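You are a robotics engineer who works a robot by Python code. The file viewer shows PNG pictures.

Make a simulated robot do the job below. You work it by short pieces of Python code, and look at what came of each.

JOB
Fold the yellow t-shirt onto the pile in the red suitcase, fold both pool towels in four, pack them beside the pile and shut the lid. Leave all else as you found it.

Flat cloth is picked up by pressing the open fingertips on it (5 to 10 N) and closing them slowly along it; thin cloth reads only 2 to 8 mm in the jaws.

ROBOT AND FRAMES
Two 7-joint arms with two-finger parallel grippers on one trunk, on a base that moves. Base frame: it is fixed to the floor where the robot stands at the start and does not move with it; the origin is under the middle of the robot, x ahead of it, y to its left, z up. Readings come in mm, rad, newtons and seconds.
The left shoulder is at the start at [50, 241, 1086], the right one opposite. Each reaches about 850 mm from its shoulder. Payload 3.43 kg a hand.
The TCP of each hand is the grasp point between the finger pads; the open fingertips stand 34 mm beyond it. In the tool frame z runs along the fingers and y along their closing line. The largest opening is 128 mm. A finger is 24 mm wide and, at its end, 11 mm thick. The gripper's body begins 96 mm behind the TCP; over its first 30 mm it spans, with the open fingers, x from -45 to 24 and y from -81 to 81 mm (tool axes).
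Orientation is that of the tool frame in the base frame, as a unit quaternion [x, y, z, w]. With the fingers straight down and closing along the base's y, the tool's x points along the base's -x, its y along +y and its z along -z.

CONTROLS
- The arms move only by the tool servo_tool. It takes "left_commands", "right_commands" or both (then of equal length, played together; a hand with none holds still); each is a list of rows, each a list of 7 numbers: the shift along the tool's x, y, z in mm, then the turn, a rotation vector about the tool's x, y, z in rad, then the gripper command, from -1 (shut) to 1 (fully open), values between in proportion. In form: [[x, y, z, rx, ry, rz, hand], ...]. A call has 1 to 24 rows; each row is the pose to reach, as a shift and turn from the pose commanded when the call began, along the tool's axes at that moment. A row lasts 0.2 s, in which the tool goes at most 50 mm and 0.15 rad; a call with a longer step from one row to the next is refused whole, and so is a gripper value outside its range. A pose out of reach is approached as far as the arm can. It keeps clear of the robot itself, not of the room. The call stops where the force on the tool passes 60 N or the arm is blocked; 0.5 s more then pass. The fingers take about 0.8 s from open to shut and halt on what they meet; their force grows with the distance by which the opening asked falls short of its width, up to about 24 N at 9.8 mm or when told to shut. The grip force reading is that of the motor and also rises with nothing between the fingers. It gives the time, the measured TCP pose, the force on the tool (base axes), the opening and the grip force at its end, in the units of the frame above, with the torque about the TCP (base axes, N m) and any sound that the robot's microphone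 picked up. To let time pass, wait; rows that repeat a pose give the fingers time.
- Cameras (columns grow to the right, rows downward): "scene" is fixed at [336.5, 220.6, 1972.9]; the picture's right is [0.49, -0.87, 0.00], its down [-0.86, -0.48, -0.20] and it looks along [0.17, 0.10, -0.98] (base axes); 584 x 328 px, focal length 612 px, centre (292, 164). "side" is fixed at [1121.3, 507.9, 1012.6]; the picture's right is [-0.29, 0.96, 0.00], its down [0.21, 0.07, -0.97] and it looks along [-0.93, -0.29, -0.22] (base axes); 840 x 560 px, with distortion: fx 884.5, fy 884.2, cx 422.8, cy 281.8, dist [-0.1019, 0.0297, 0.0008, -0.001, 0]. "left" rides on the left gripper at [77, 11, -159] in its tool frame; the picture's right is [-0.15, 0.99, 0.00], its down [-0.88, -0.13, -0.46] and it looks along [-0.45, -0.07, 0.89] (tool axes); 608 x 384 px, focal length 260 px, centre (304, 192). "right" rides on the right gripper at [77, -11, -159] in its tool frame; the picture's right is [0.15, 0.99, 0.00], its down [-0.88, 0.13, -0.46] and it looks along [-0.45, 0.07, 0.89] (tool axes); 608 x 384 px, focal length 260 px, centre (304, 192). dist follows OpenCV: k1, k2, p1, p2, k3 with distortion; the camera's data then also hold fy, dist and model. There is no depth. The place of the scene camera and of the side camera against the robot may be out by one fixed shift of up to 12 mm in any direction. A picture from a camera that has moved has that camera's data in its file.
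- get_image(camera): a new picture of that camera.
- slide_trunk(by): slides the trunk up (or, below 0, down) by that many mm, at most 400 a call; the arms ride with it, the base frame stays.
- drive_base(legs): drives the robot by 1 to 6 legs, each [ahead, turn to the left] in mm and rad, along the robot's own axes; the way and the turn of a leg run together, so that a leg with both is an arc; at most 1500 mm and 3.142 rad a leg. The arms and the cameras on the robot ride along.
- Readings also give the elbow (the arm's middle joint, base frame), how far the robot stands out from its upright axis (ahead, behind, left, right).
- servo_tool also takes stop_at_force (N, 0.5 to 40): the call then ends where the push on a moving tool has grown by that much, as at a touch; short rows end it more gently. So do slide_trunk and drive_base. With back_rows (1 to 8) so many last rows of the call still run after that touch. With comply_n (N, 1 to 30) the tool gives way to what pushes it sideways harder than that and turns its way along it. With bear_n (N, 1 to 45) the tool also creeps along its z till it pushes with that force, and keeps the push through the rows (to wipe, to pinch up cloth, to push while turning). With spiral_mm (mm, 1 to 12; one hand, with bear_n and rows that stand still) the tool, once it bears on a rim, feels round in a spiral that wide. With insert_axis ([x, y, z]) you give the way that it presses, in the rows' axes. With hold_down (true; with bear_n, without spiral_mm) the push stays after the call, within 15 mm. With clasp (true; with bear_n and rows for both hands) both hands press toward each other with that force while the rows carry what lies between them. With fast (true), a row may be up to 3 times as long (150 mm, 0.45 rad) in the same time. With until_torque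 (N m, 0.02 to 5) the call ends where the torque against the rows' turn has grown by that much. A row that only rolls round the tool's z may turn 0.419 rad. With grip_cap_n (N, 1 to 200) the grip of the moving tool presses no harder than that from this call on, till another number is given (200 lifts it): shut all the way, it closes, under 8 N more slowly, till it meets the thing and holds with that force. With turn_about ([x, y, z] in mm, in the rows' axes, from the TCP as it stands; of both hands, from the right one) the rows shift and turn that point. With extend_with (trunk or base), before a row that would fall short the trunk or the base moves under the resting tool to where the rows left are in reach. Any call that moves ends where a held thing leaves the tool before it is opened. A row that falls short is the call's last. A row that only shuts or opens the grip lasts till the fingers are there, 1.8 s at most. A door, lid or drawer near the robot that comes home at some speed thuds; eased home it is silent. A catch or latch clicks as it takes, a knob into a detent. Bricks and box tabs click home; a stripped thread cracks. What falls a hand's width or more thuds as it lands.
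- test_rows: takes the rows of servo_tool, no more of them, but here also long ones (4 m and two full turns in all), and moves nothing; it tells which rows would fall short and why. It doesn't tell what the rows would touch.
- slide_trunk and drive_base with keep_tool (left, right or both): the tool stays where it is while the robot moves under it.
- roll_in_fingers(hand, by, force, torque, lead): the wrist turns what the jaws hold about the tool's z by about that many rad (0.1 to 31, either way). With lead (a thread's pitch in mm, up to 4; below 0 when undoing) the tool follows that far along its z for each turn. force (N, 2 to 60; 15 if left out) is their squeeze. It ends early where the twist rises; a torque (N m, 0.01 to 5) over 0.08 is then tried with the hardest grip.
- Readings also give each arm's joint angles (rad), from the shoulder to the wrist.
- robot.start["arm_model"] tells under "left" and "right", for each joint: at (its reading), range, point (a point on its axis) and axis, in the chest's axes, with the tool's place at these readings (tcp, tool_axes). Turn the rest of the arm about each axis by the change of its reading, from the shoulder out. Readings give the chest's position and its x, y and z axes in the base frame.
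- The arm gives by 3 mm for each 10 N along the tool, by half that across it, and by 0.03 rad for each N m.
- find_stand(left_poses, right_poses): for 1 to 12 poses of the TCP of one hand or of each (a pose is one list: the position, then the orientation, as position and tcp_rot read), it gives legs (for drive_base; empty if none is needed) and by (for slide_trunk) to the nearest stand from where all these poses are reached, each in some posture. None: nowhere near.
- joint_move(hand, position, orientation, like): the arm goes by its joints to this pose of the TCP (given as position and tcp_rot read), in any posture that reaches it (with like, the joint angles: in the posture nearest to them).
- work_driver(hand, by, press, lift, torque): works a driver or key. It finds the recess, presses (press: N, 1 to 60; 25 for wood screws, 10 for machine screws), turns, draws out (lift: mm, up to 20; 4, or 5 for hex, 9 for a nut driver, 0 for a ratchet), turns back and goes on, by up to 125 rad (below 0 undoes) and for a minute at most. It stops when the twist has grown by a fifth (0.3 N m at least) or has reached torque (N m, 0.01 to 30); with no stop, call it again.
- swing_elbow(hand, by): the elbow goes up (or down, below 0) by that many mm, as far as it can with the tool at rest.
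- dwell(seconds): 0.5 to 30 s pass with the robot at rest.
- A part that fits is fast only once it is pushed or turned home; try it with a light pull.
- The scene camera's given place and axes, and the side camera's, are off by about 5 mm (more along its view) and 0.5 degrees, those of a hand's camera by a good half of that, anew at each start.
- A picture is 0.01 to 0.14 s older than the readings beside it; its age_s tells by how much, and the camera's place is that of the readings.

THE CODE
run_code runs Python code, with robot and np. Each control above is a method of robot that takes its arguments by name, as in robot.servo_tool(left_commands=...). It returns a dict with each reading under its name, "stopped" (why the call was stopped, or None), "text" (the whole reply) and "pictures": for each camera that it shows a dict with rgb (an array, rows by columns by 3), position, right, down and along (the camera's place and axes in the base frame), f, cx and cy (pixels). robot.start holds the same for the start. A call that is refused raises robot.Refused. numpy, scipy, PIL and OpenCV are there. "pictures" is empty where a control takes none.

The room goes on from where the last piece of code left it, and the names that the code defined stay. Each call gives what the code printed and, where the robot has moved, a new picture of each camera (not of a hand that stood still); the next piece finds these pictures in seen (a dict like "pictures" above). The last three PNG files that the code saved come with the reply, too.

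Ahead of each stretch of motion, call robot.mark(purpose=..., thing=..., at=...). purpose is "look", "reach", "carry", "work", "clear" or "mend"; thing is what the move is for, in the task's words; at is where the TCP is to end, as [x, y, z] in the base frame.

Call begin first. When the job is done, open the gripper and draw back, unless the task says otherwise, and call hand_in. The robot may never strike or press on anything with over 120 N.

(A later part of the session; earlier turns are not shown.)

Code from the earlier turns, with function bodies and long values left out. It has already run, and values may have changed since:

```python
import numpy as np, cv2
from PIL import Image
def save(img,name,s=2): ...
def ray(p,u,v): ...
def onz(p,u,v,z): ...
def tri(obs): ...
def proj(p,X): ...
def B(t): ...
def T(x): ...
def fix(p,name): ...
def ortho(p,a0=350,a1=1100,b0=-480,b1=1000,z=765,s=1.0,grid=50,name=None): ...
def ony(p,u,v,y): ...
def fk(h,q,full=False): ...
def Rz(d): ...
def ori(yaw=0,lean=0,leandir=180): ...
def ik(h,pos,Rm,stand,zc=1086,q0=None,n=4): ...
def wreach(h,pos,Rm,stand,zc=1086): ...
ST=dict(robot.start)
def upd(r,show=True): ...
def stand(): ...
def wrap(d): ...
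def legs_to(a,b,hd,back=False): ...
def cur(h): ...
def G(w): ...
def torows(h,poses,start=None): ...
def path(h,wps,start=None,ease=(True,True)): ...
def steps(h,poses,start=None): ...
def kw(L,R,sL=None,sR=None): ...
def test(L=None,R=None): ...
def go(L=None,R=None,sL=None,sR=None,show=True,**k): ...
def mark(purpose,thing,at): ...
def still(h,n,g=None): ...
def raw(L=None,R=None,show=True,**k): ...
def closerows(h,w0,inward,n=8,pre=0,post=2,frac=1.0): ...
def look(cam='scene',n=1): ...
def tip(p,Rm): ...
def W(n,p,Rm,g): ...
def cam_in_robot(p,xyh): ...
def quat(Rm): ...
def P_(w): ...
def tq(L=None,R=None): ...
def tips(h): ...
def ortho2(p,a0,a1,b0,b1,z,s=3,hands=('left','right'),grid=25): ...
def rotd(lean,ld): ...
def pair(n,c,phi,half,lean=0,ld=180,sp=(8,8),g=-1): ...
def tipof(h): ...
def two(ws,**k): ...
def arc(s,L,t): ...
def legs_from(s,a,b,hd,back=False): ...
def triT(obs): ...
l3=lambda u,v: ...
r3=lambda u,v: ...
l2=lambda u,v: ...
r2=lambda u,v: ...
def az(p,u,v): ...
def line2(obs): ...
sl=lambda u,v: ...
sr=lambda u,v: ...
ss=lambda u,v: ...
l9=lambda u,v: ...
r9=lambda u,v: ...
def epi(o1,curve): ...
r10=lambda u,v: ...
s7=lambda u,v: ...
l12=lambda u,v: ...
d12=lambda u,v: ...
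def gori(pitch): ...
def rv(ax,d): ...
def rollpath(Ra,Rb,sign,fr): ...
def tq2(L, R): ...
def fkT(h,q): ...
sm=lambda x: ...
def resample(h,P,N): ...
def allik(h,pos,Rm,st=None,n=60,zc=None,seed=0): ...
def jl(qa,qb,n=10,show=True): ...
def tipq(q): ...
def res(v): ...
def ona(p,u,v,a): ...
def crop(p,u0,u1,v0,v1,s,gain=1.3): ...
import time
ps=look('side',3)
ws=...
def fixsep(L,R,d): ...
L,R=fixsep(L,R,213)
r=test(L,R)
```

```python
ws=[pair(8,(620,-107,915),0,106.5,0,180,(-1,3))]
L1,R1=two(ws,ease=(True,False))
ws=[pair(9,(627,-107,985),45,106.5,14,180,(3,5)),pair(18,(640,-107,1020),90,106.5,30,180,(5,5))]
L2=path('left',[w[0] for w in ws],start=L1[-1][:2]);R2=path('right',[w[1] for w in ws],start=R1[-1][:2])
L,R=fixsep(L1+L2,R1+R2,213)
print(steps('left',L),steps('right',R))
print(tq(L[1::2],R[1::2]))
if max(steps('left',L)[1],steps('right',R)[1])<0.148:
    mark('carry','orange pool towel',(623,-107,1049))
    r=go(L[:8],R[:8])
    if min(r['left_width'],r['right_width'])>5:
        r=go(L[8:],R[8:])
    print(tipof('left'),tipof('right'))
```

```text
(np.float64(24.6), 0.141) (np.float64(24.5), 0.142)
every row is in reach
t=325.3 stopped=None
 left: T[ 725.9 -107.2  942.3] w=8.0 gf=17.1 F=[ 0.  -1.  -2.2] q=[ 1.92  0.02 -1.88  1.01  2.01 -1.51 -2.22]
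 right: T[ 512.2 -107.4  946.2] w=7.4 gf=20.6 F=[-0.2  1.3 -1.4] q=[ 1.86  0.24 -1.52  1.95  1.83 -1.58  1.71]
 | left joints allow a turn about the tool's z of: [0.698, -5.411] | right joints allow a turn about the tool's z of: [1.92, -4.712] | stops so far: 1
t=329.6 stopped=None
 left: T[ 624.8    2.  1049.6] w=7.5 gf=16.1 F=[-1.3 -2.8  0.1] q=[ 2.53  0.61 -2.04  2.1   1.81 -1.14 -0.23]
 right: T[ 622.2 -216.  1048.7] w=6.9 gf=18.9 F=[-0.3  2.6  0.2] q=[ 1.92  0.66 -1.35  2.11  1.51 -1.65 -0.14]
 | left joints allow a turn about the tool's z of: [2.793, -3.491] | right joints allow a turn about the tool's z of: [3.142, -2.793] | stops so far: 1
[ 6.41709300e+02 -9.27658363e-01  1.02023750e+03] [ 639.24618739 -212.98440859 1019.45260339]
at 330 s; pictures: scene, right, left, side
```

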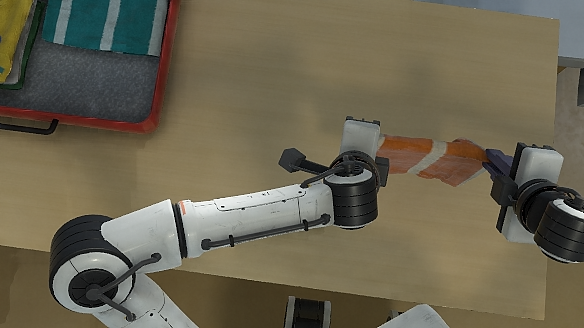

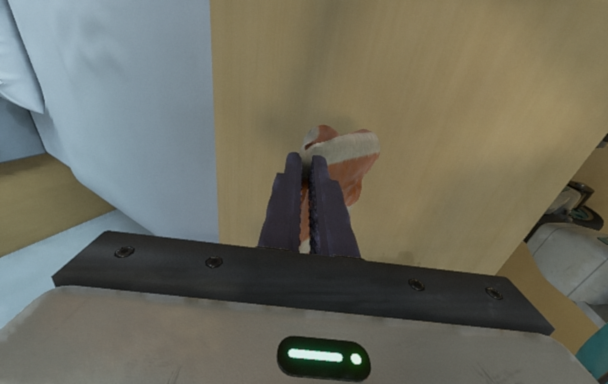

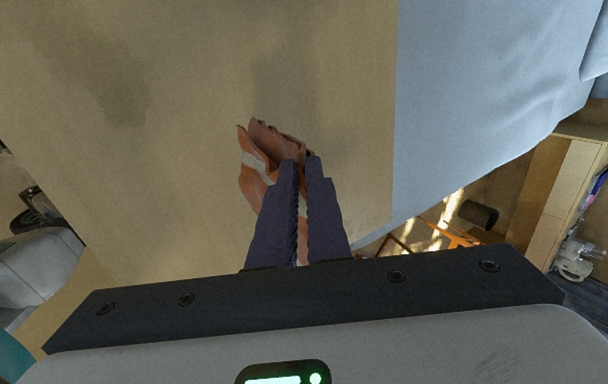

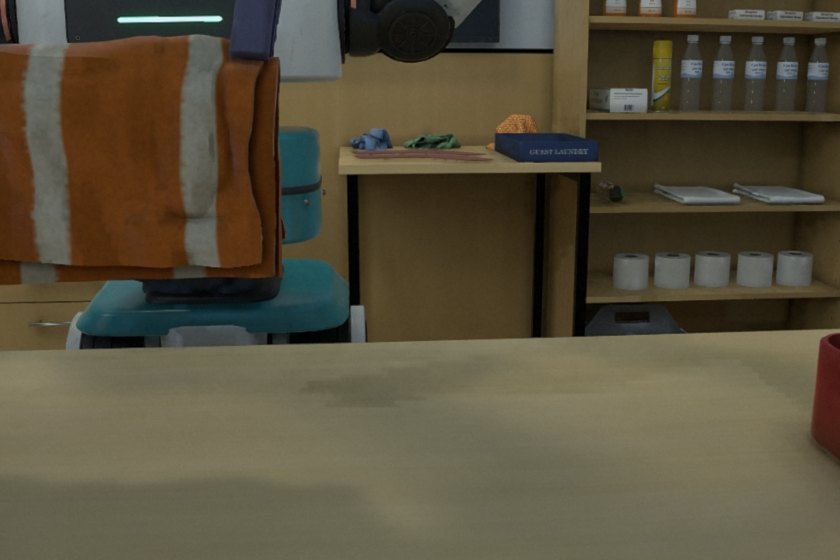

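```python
s=stand();legs=legs_from(s,172,540,0)+[[66,0]]
print(legs)
mark('carry','orange pool towel',(678,542,1049))
r=robot.drive_base(legs=legs);upd(r);print(stand(),tipof('left'),tipof('right'))
pc=look('scene',2);im=ortho2(pc,600,1000,330,930,775,1.8,grid=50);Image.fromarray(im).save('o.png')
```

```text
[[0, 1.5863511469513416], [649.4991888779492, 0], [0, -1.588360028520567], [66, 0]]
t=342.4 stopped=None
 left: T[ 660.7  649.3 1049.9] w=7.0 gf=15.1 F=[-0.2 -2.1 -1.3] q=[ 2.53  0.62 -2.03  2.1   1.82 -1.14 -0.23]
 right: T[ 665.7  431.1 1048.5] w=6.5 gf=17.8 F=[ 1.1  2.  -0.2] q=[ 1.92  0.66 -1.35  2.11  1.51 -1.65 -0.14]
[224.73812967 520.62875744   2.06315694] [ 677.63234808  646.8134787  1020.51309693] [ 682.66832197  434.54563385 1019.26158715]
at 343 s; pictures: scene, right, left, side, o.png
```

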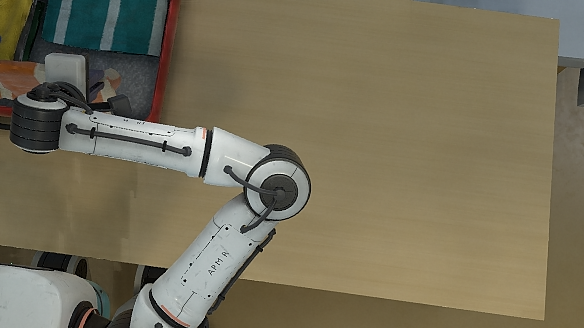

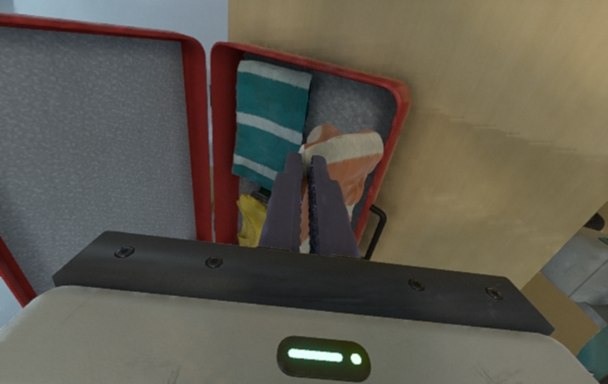

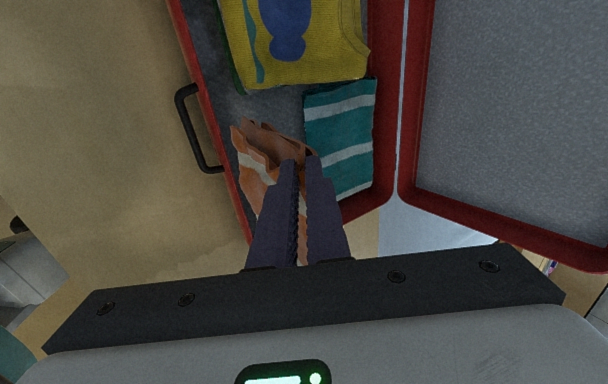

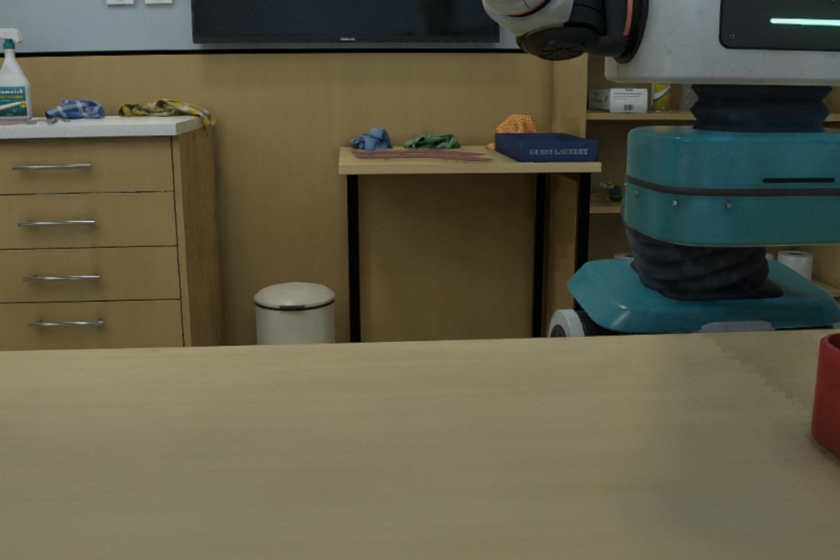

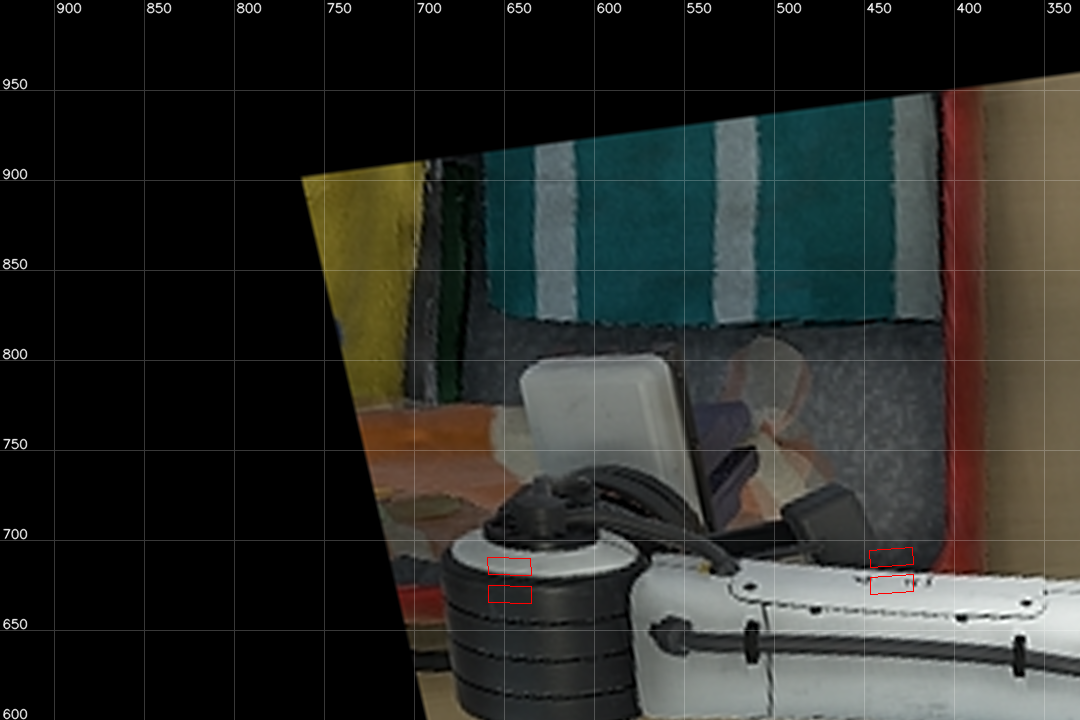

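```python
time.sleep(2.5)
pl=look('left',3);pr=look('right',3);pc=look('scene',2)
g=lambda im,k=1.6:np.clip(im*k,0,255).astype(np.uint8)
Image.fromarray(g(np.hstack([ortho(pl,600,1020,560,920,845,1.8,25),ortho(pr,600,1020,350,640,845,1.8,25)]))).save('a.png')
Image.fromarray(g(np.hstack([ortho(pl,600,1020,560,920,772,1.8,25),ortho(pr,600,1020,350,640,772,1.8,25)]))).save('b.png')
Image.fromarray(np.vstack([g(pl['rgb']),pr['rgb']])).resize((912,1152)).save('c.png')
```

```text
at 346 s; pictures: a.png, b.png, c.png
```

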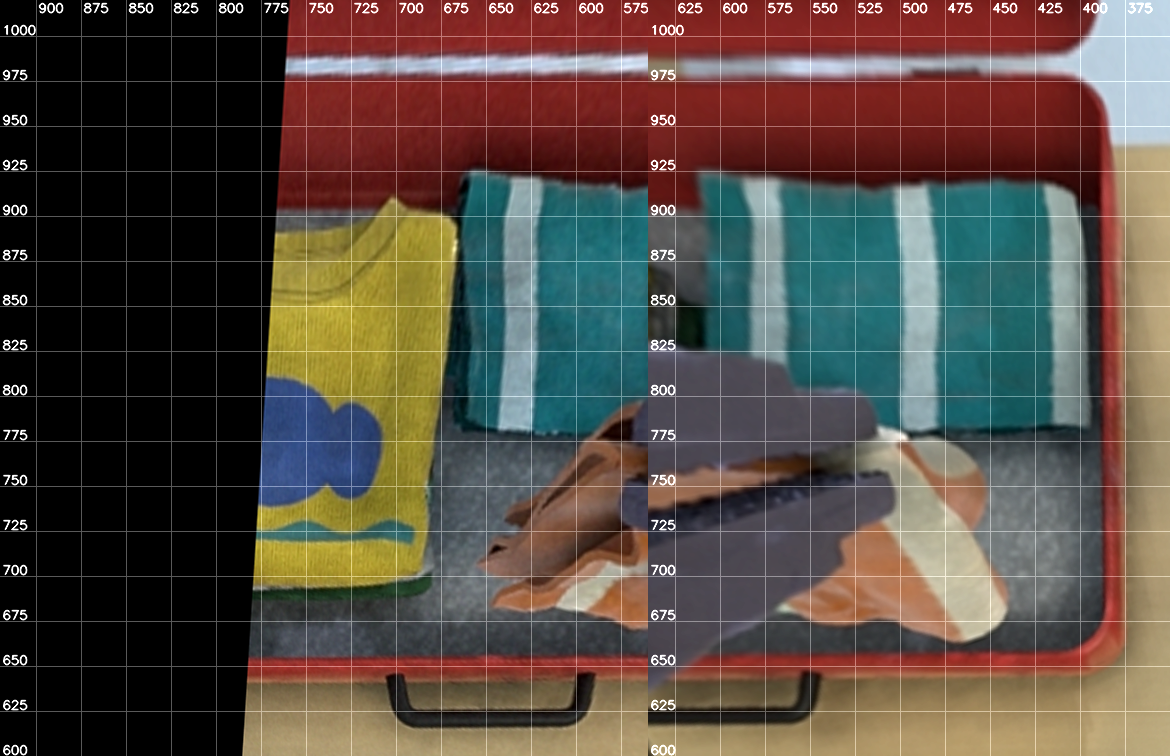

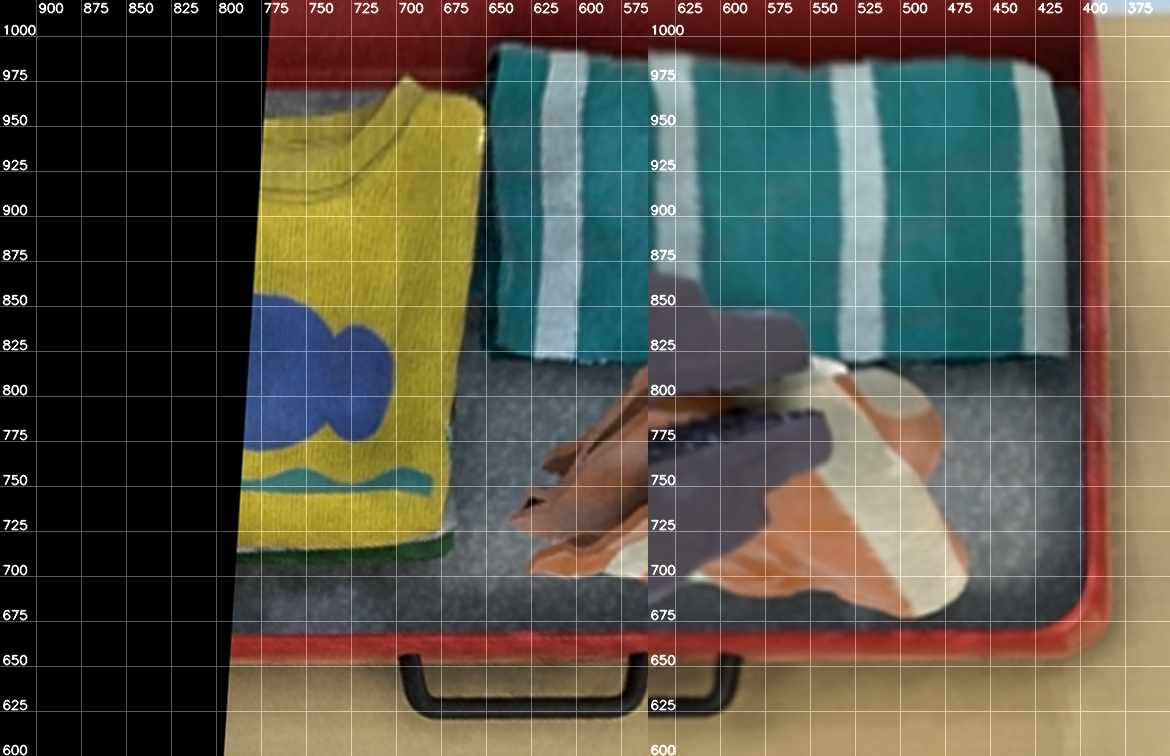

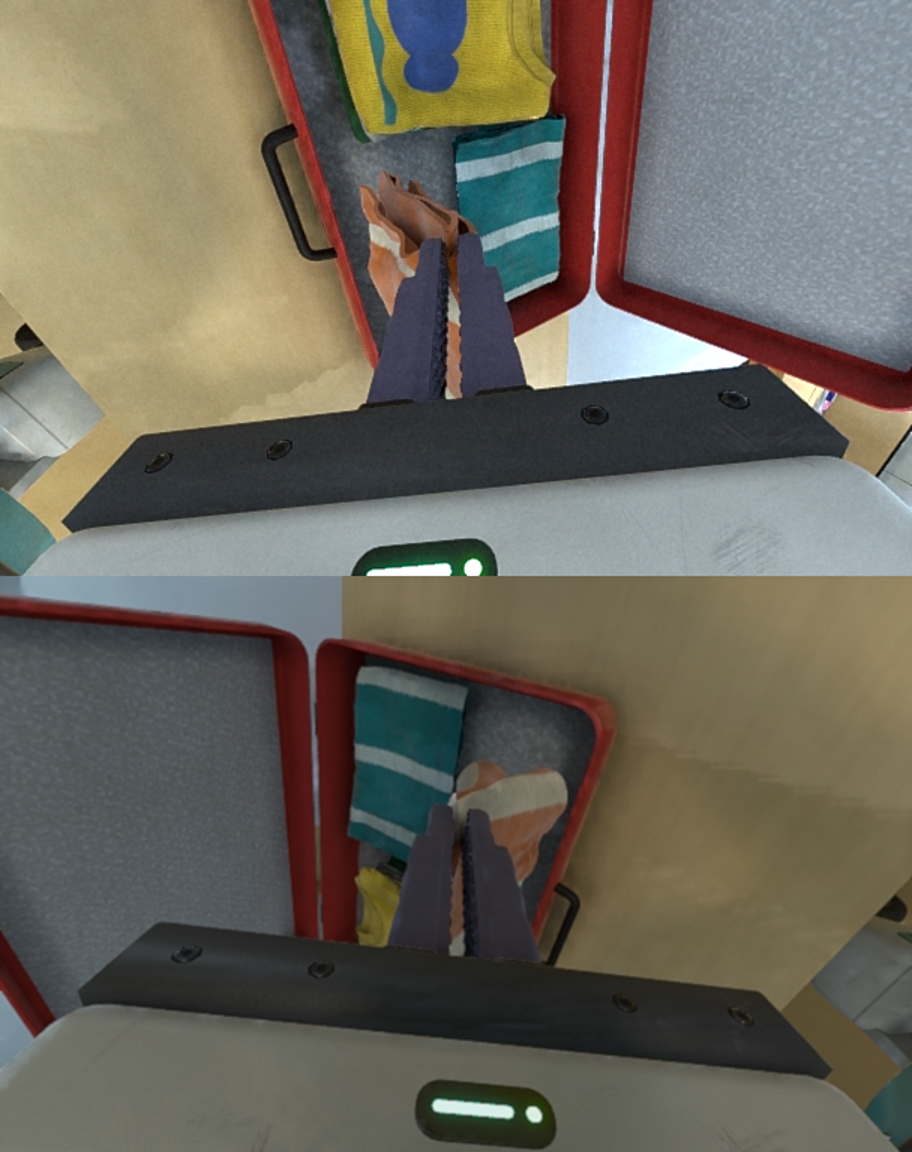

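```python
ws=[pair(7,(775,535,1005),90,106.5,30,180,(4,3)),pair(16,(862,532,938),90,106.5,28,180,(3,2))]
L,R=two(ws);L,R=fixsep(L,R,213)
r=test(L,R)
if 'every row is in reach' in r['text']:
    mark('carry','orange pool towel',(846,532,968))
    r=go(L,R);print(tipof('left'),tipof('right'))
    pl=look('left',1);pr=look('right',1);pc=look('scene',1)
    Image.fromarray(g(np.hstack([ortho(pl,620,1000,520,760,797,2.4,25),ortho(pr,620,1000,350,590,797,2.4,25)]))).save('a.png')
```

```text
left 16 max step (np.float64(18.9), 0.007)
right 16 max step (np.float64(18.4), 0.011)
every row is in reach
t=349.8 stopped=None
 left: T[845.6 640.  967.4] w=7.0 gf=14.9 F=[-1.4 -0.1 -0.1] q=[ 2.09  0.34 -2.1   1.41  1.74 -1.01 -0.59]
 right: T[845.9 424.3 968.6] w=6.5 gf=17.6 F=[0.2 2.3 0.9] q=[ 1.72  0.47 -1.51  1.46  1.29 -1.43 -0.54]
 | left joints allow a turn about the tool's z of: [2.269, -3.665] | right joints allow a turn about the tool's z of: [3.665, -2.443] | stops so far: 1
[861.65190711 638.20006578 937.49802211] [861.80579862 425.58618021 938.57893505]
at 351 s; pictures: scene, right, left, side, a.png
```

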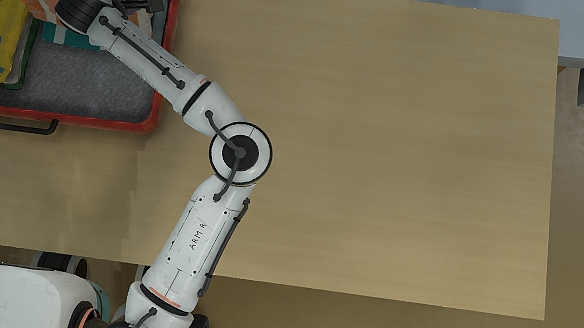

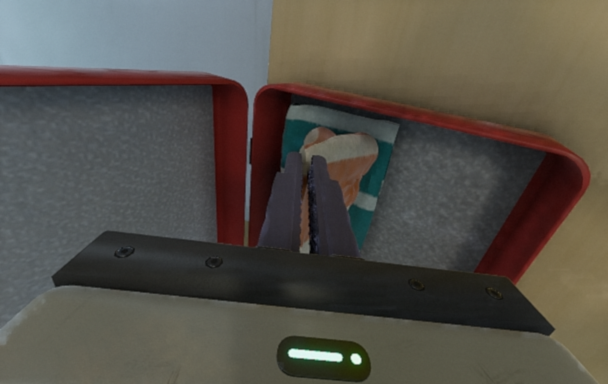

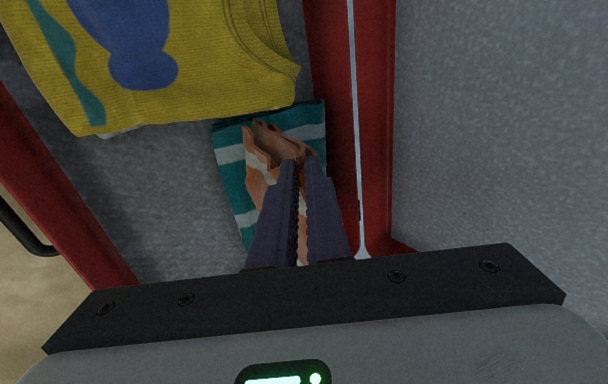

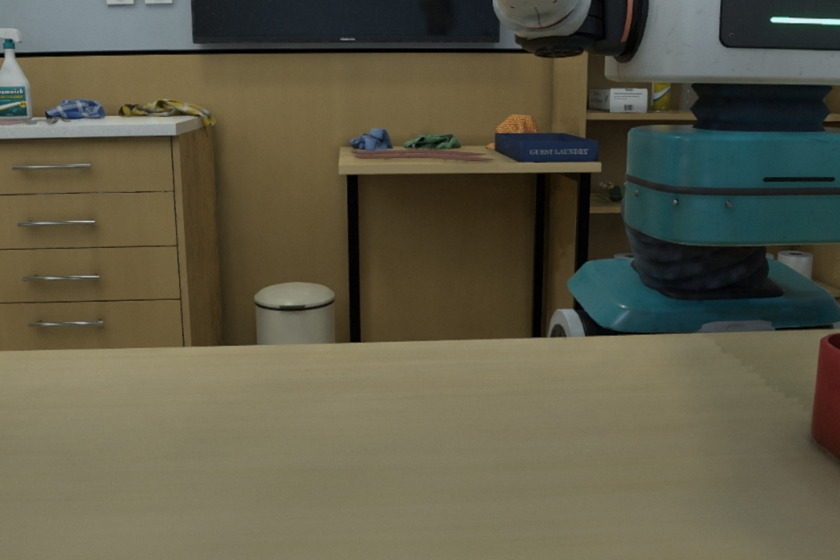

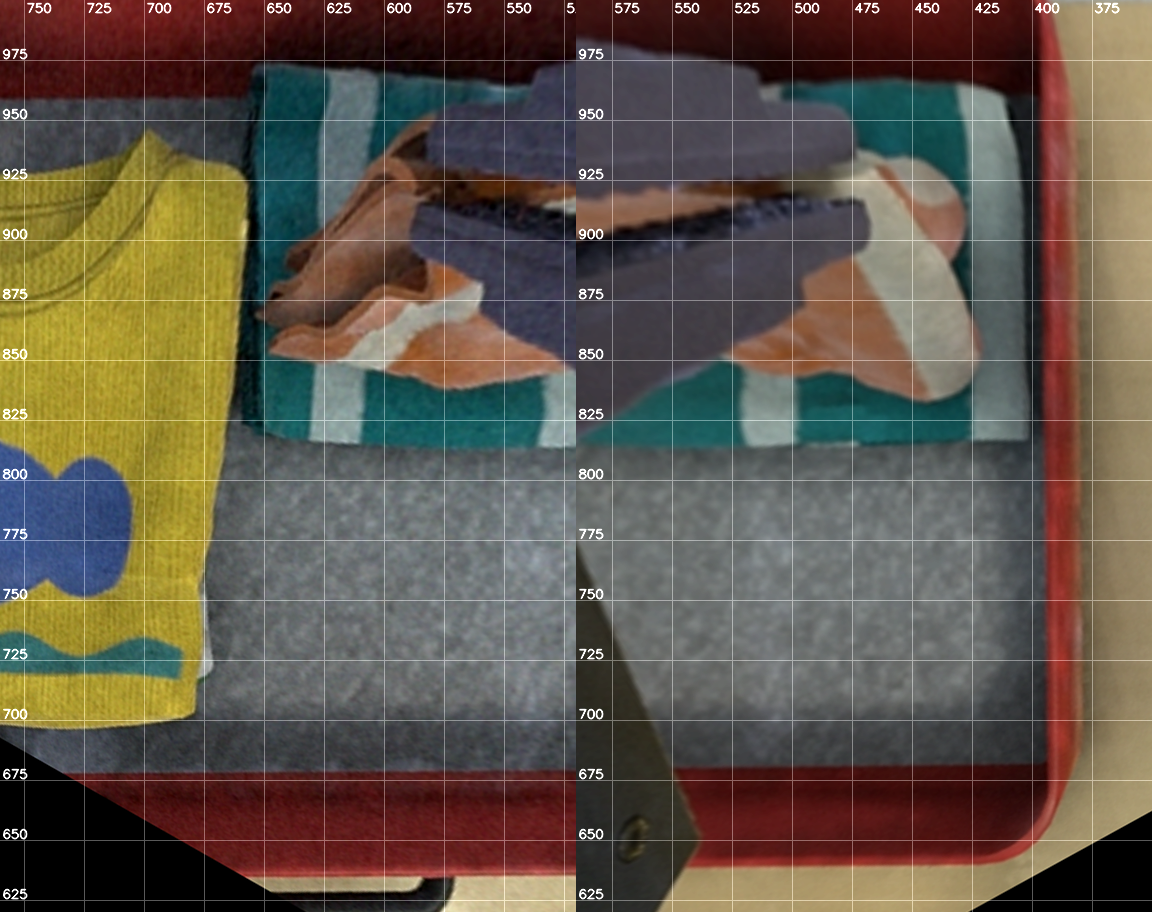

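```python
ws=[pair(4,(838,532,917),90,106.5,26,180,(3,2)),pair(9,(778,532,879),90,106.5,19,180,(3,2)),pair(14,(726,532,833),90,106.5,9,180,(3,1.5)),pair(18,(698,532,799),90,106.5,3,180,(3,1)),pair(21,(690,532,785),90,106.5,1,180,(3,1))]
L,R=two(ws);L,R=fixsep(L,R,213)
r=test(L,R)
if 'every row is in reach' in r['text']:
    mark('carry','orange pool towel',(690,532,819))
    r=go(L,R);print(tipof('left'),tipof('right'))
    pl=look('left',2);pr=look('right',2);pc=look('scene',1)
    Image.fromarray(g(np.hstack([ortho(pl,620,900,520,760,778,2.4,25),ortho(pr,620,900,350,590,778,2.4,25)]))).save('a.png')
```

```text
left 21 max step (np.float64(21.2), 0.054)
right 21 max step (np.float64(21.1), 0.054)
every row is in reach
t=355.7 stopped=None
 left: T[689.9 640.1 820.8] w=6.6 gf=14.8 F=[ 1.7 -2.3 -0.6] q=[ 1.94  0.4  -2.16  1.68  1.91 -1.07 -0.52]
 right: T[689.9 425.  818.9] w=6.5 gf=17.8 F=[1.7 1.3 2.7] q=[ 1.49  0.55 -1.58  1.73  1.48 -1.51 -0.36]
 | left joints allow a turn about the tool's z of: [2.443, -3.665] | right joints allow a turn about the tool's z of: [3.316, -2.618] | stops so far: 1
[690.2882056  638.39377959 786.84473071] [690.73373232 425.55282824 784.91530905]
at 356 s; pictures: scene, right, left, side, a.png
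```

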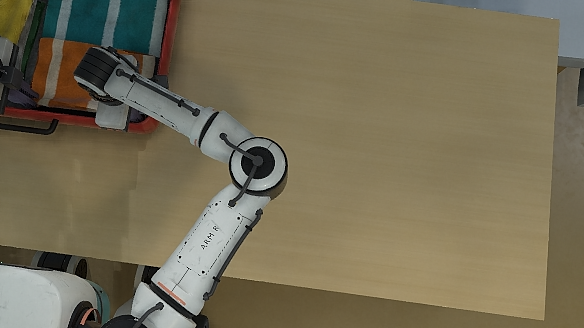

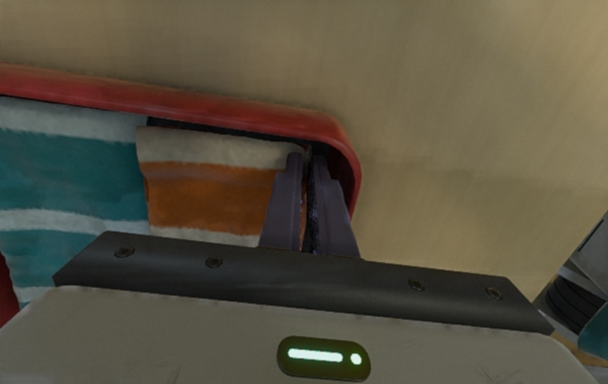

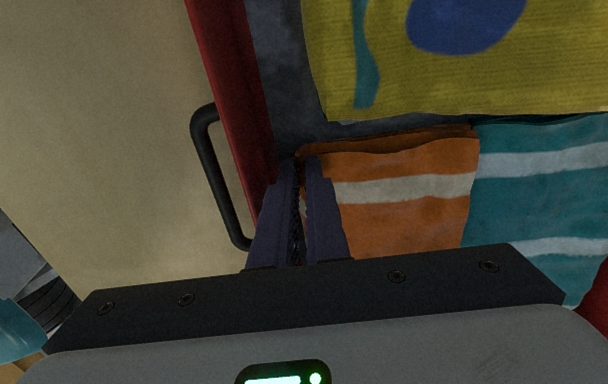

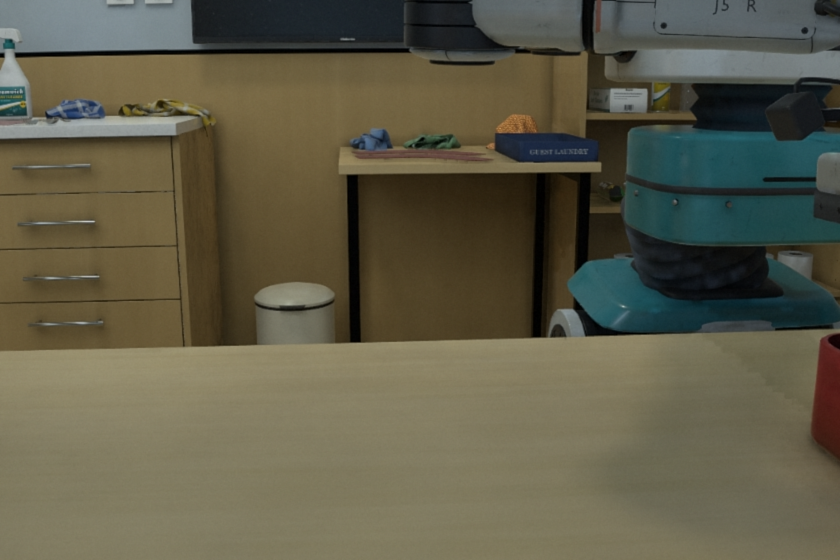

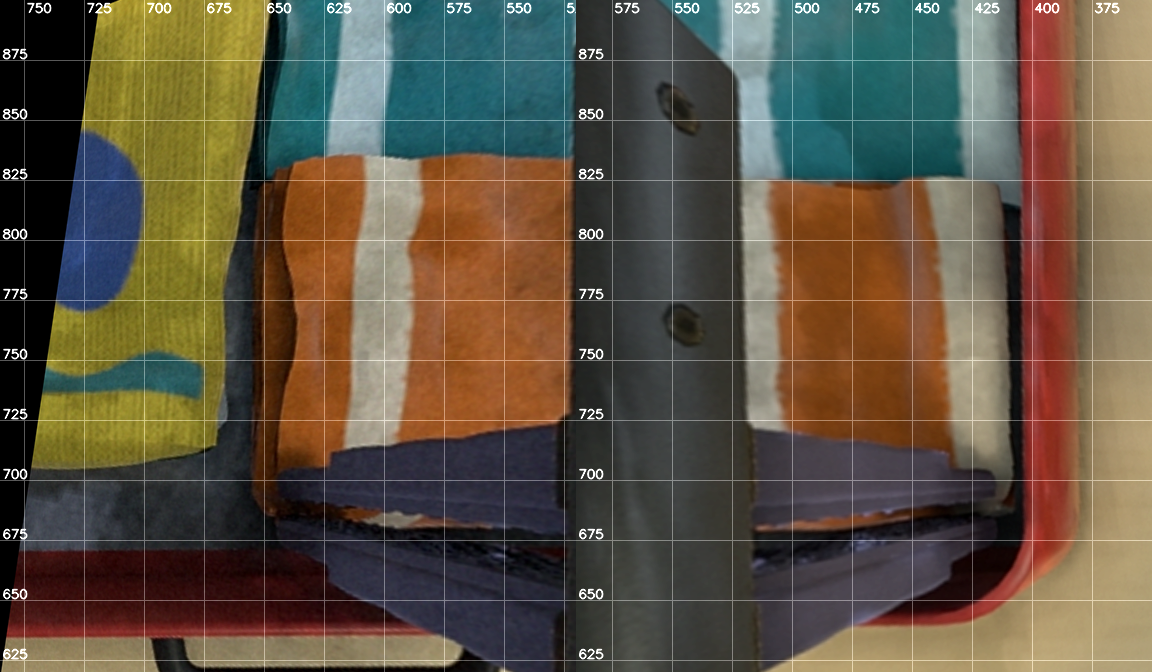

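```python
ws=[pair(4,(691,532,785),90,106.5,1,180,(3,1),G(19)),pair(6,(691,532,792),90,106.5,1,180,(3,1),G(20)),pair(9,(693,532,840),90,106.5,2,180,(3,1),G(20)),pair(13,(698,532,935),90,110,10,180,(3,2),G(26))]
L,R=two(ws,ease=(False,True))
for X in (L,R):
    for i in range(5): X[i]=(X[i][0],X[i][1],G(min(19,11+4*i)))
r=test(L,R);print([round(x[0][2]) for x in L])
if 'every row is in reach' in r['text']:
    mark('clear','orange pool towel',(692,532,968))
    r=go(L,R);print(tipof('left'),tipof('right'))
    pl=look('left',2);pr=look('right',2);pc=look('scene',1)
    Image.fromarray(g(np.hstack([ortho(pl,620,1000,520,760,778,2.4,25),ortho(pr,620,1000,350,590,778,2.4,25)]))).save('a.png')
```

```text
left 13 max step (np.float64(19.0), 0.03)
right 13 max step (np.float64(19.0), 0.03)
every row is in reach
[820, 819, 819, 822, 828, 842, 861, 879, 897, 914, 932, 950, 968]
t=359.0 stopped=None
 left: T[691.5 645.1 968.4] w=25.6 gf=0.1 F=[-0.3 -2.6 -0.6] q=[ 2.24  0.5  -2.05  1.77  2.   -1.22 -0.5 ]
 right: T[692.7 420.5 968.1] w=26.9 gf=0.1 F=[-0.6 -0.2  0.5] q=[ 1.76  0.59 -1.44  1.8   1.63 -1.68 -0.31]
 | left joints allow a turn about the tool's z of: [2.618, -3.84] | right joints allow a turn about the tool's z of: [3.316, -2.618] | stops so far: 1
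[697.34807184 643.07683617 934.9607873 ] [698.32139453 421.61433098 934.5924106 ]
at 359 s; pictures: scene, right, left, side, a.png
```

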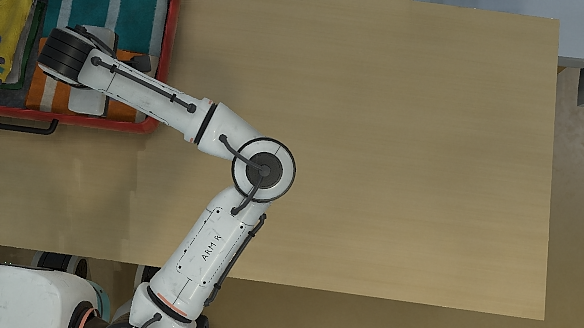

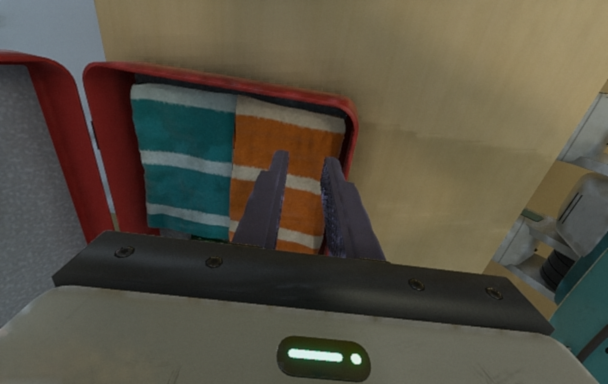

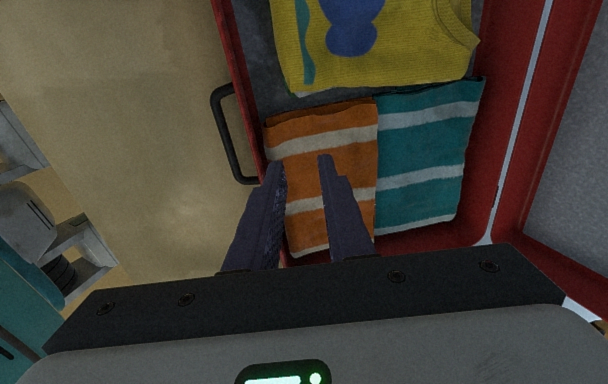

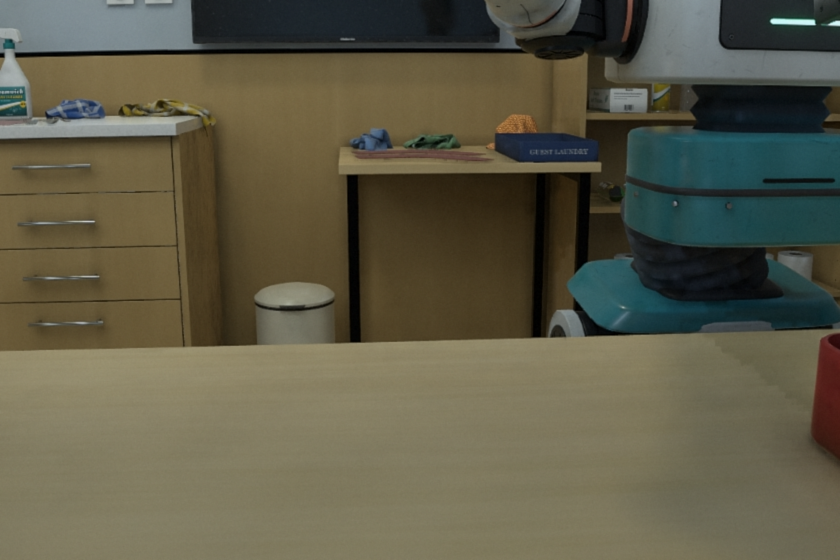

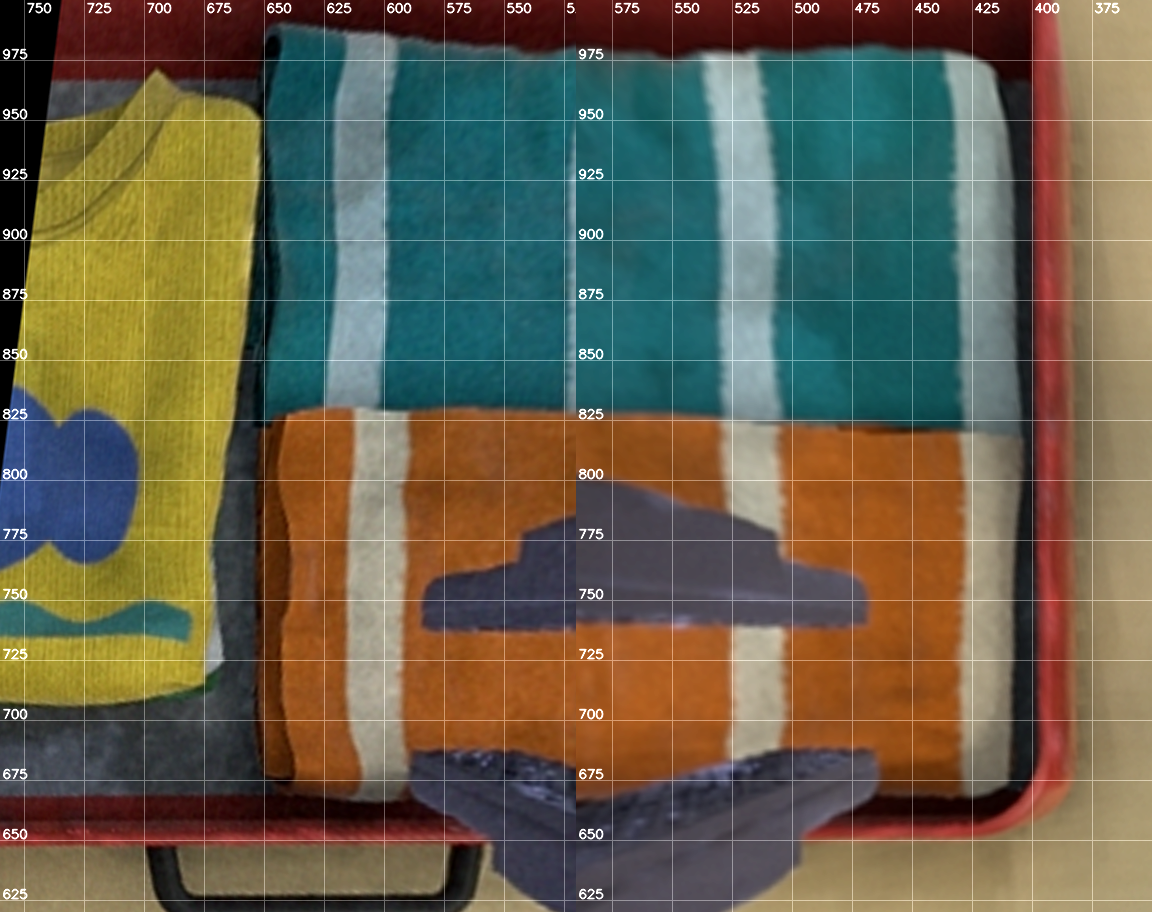

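```python
st=stand();print(st,ST['chest position'],ST['trunk travel left (down, up)'])
qn=np.array(ST['left_joint angles'])
for zc in (1086,1150,1220):
    print('zc',zc)
    for nm,t,ln in (('grip',(1090,640,1172),78),('grip',(1090,640,1172),65),('hook',(1095,640,1165),50),('80',(935,640,1180),50),('60',(823,640,1137),50),('30',(698,640,1011),55),('end',(650,640,840),60),('end',(650,640,840),68),('end',(650,640,840),50)):
        Rm=ori(-90,ln,180);e,q=ik('left',tip(t,Rm),Rm,st,zc=zc,q0=qn,n=3)
        print('  ',nm,ln,round(e,1),np.round(q,2))
```

```text
[225.09068752 520.70427537   2.06315694] [14.7, 568.4, 1086.7] [-258.0, 143.0]
zc 1086
   grip 78 0.0 [ 1.99  0.03 -2.11  0.66  1.15 -0.55 -0.45]
   grip 65 10.4 [ 1.86 -0.18 -1.06  0.13  0.81 -0.79 -1.22]
   hook 50 50.6 [ 1.89 -0.16 -0.97  0.13  0.83 -0.93 -1.3 ]
   80 50 0.0 [ 2.25  0.24 -1.87  1.05  1.6  -1.16 -0.76]
   60 50 0.0 [ 2.38  0.48 -1.87  1.7   1.48 -1.22 -0.36]
   30 55 0.0 [ 2.33  0.57 -1.94  2.41  1.09 -1.36  0.32]
   end 60 9.6 [ 2.13 -0.15 -2.52  2.48  0.61 -1.53  1.31]
   end 68 2.3 [ 1.89 -0.07 -2.54  2.48  0.42 -1.86  1.24]
   end 50 6.3 [ 2.16  0.15 -2.38  2.48  0.7  -1.33  0.96]
zc 1150
   grip 78 0.0 [ 1.93  0.07 -2.17  0.79  0.88 -0.54 -0.13]
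   grip 65 0.0 [ 1.91 -0.1  -2.18  0.36  1.73 -0.64 -0.96]
   hook 50 36.3 [ 1.8  -0.17 -0.85  0.13  0.69 -0.91 -1.29]
   80 50 0.0 [ 2.23  0.29 -1.98  1.24  1.53 -1.04 -0.59]
   60 50 0.0 [ 2.34  0.49 -1.98  1.83  1.36 -1.13 -0.19]
   30 55 0.0 [ 2.12  0.54 -2.    2.45  0.84 -1.45  0.44]
   end 60 0.0 [ 1.61  0.23 -2.43  2.39  0.19 -1.79  0.88]
   end 68 0.0 [ 1.45  0.24 -2.45  2.33 -0.03 -1.95  0.82]
   end 50 0.0 [ 1.64  0.4  -2.25  2.41  0.35 -1.61  0.67]
zc 1220
   grip 78 0.0 [ 1.8   0.1  -2.12  0.84  0.59 -0.57  0.07]
   grip 65 0.0 [ 1.88 -0.03 -2.29  0.59  1.51 -0.53 -0.63]
   hook 50 25.1 [ 1.68 -0.2  -0.45  0.13  0.27 -0.86 -1.3 ]
   80 50 0.0 [ 2.19  0.3  -2.1   1.38  1.43 -0.92 -0.41]
   60 50 0.0 [ 2.24  0.49 -2.06  1.92  1.17 -1.08 -0.01]
   30 55 0.0 [ 1.99  0.44 -2.18  2.43  0.6  -1.47  0.61]
   end 60 0.0 [ 1.28  0.37 -2.35  2.2  -0.1  -1.75  0.68]
   end 68 0.0 [ 1.02  0.47 -2.21  2.12 -0.44 -1.78  0.5 ]
   end 50 0.0 [ 1.44  0.37 -2.33  2.25  0.16 -1.58  0.7 ]
at 359 s; pictures: none, as the robot has not moved
```

```python
mark('reach','suitcase lid',(692,645,1088))
r=robot.slide_trunk(by=120);upd(r)
L=path('left',[W(18,(950,640,1182),ori(-90,76,180),G(64))])
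R=path('right',[W(18,(625,275,1020),ori(135,48,225),G(90))])
r=test(L,R)
if 'every row is in reach' in r['text'] and max(steps('left',L)[1],steps('right',R)[1])<0.148:
    mark('reach','suitcase lid',(917,640,1190))
    r=go(L,R);print(tipof('left'),tipof('right'))
    pl1=look('left',3);pr1=look('right',3)
    save(g(pl1['rgb']),'a.png',2);save(g(pr1['rgb'],1.2),'b.png',2)
```

```text
t=361.0 stopped=None
 left: T[ 691.6  644.4 1087.3] w=25.6 gf=0.1 F=[ 0.3 -2.5 -0.3] q=[ 2.24  0.49 -2.06  1.78  2.   -1.22 -0.5 ]
 right: T[ 692.8  420.5 1087.5] w=26.9 gf=0.2 F=[-1.   1.5  0.5] q=[ 1.75  0.59 -1.44  1.8   1.62 -1.68 -0.31]
left 18 max step (np.float64(21.2), 0.099)
right 18 max step (np.float64(16.2), 0.087)
every row is in reach
t=365.1 stopped=None
 left: T[ 916.4  640.6 1192.5] w=62.3 gf=0.0 F=[-2.9  0.3 -1.2] q=[ 2.11  0.36 -2.17  1.66  0.54 -0.96  0.3 ]
 right: T[ 607.   256.6 1042.8] w=89.7 gf=0.0 F=[3.  2.1 0.4] q=[ 1.45  1.85 -1.5   2.42  1.77 -0.69 -1.85]
 | left joints allow a turn about the tool's z of: [3.665, -4.363] | right joints allow a turn about the tool's z of: [4.887, -1.047] | stops so far: 1
[ 949.39060792  640.62752379 1184.47364873] [ 624.88676011  274.45965739 1020.09919334]
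at 365 s; pictures: scene, right, left, side, a.png, b.png
```

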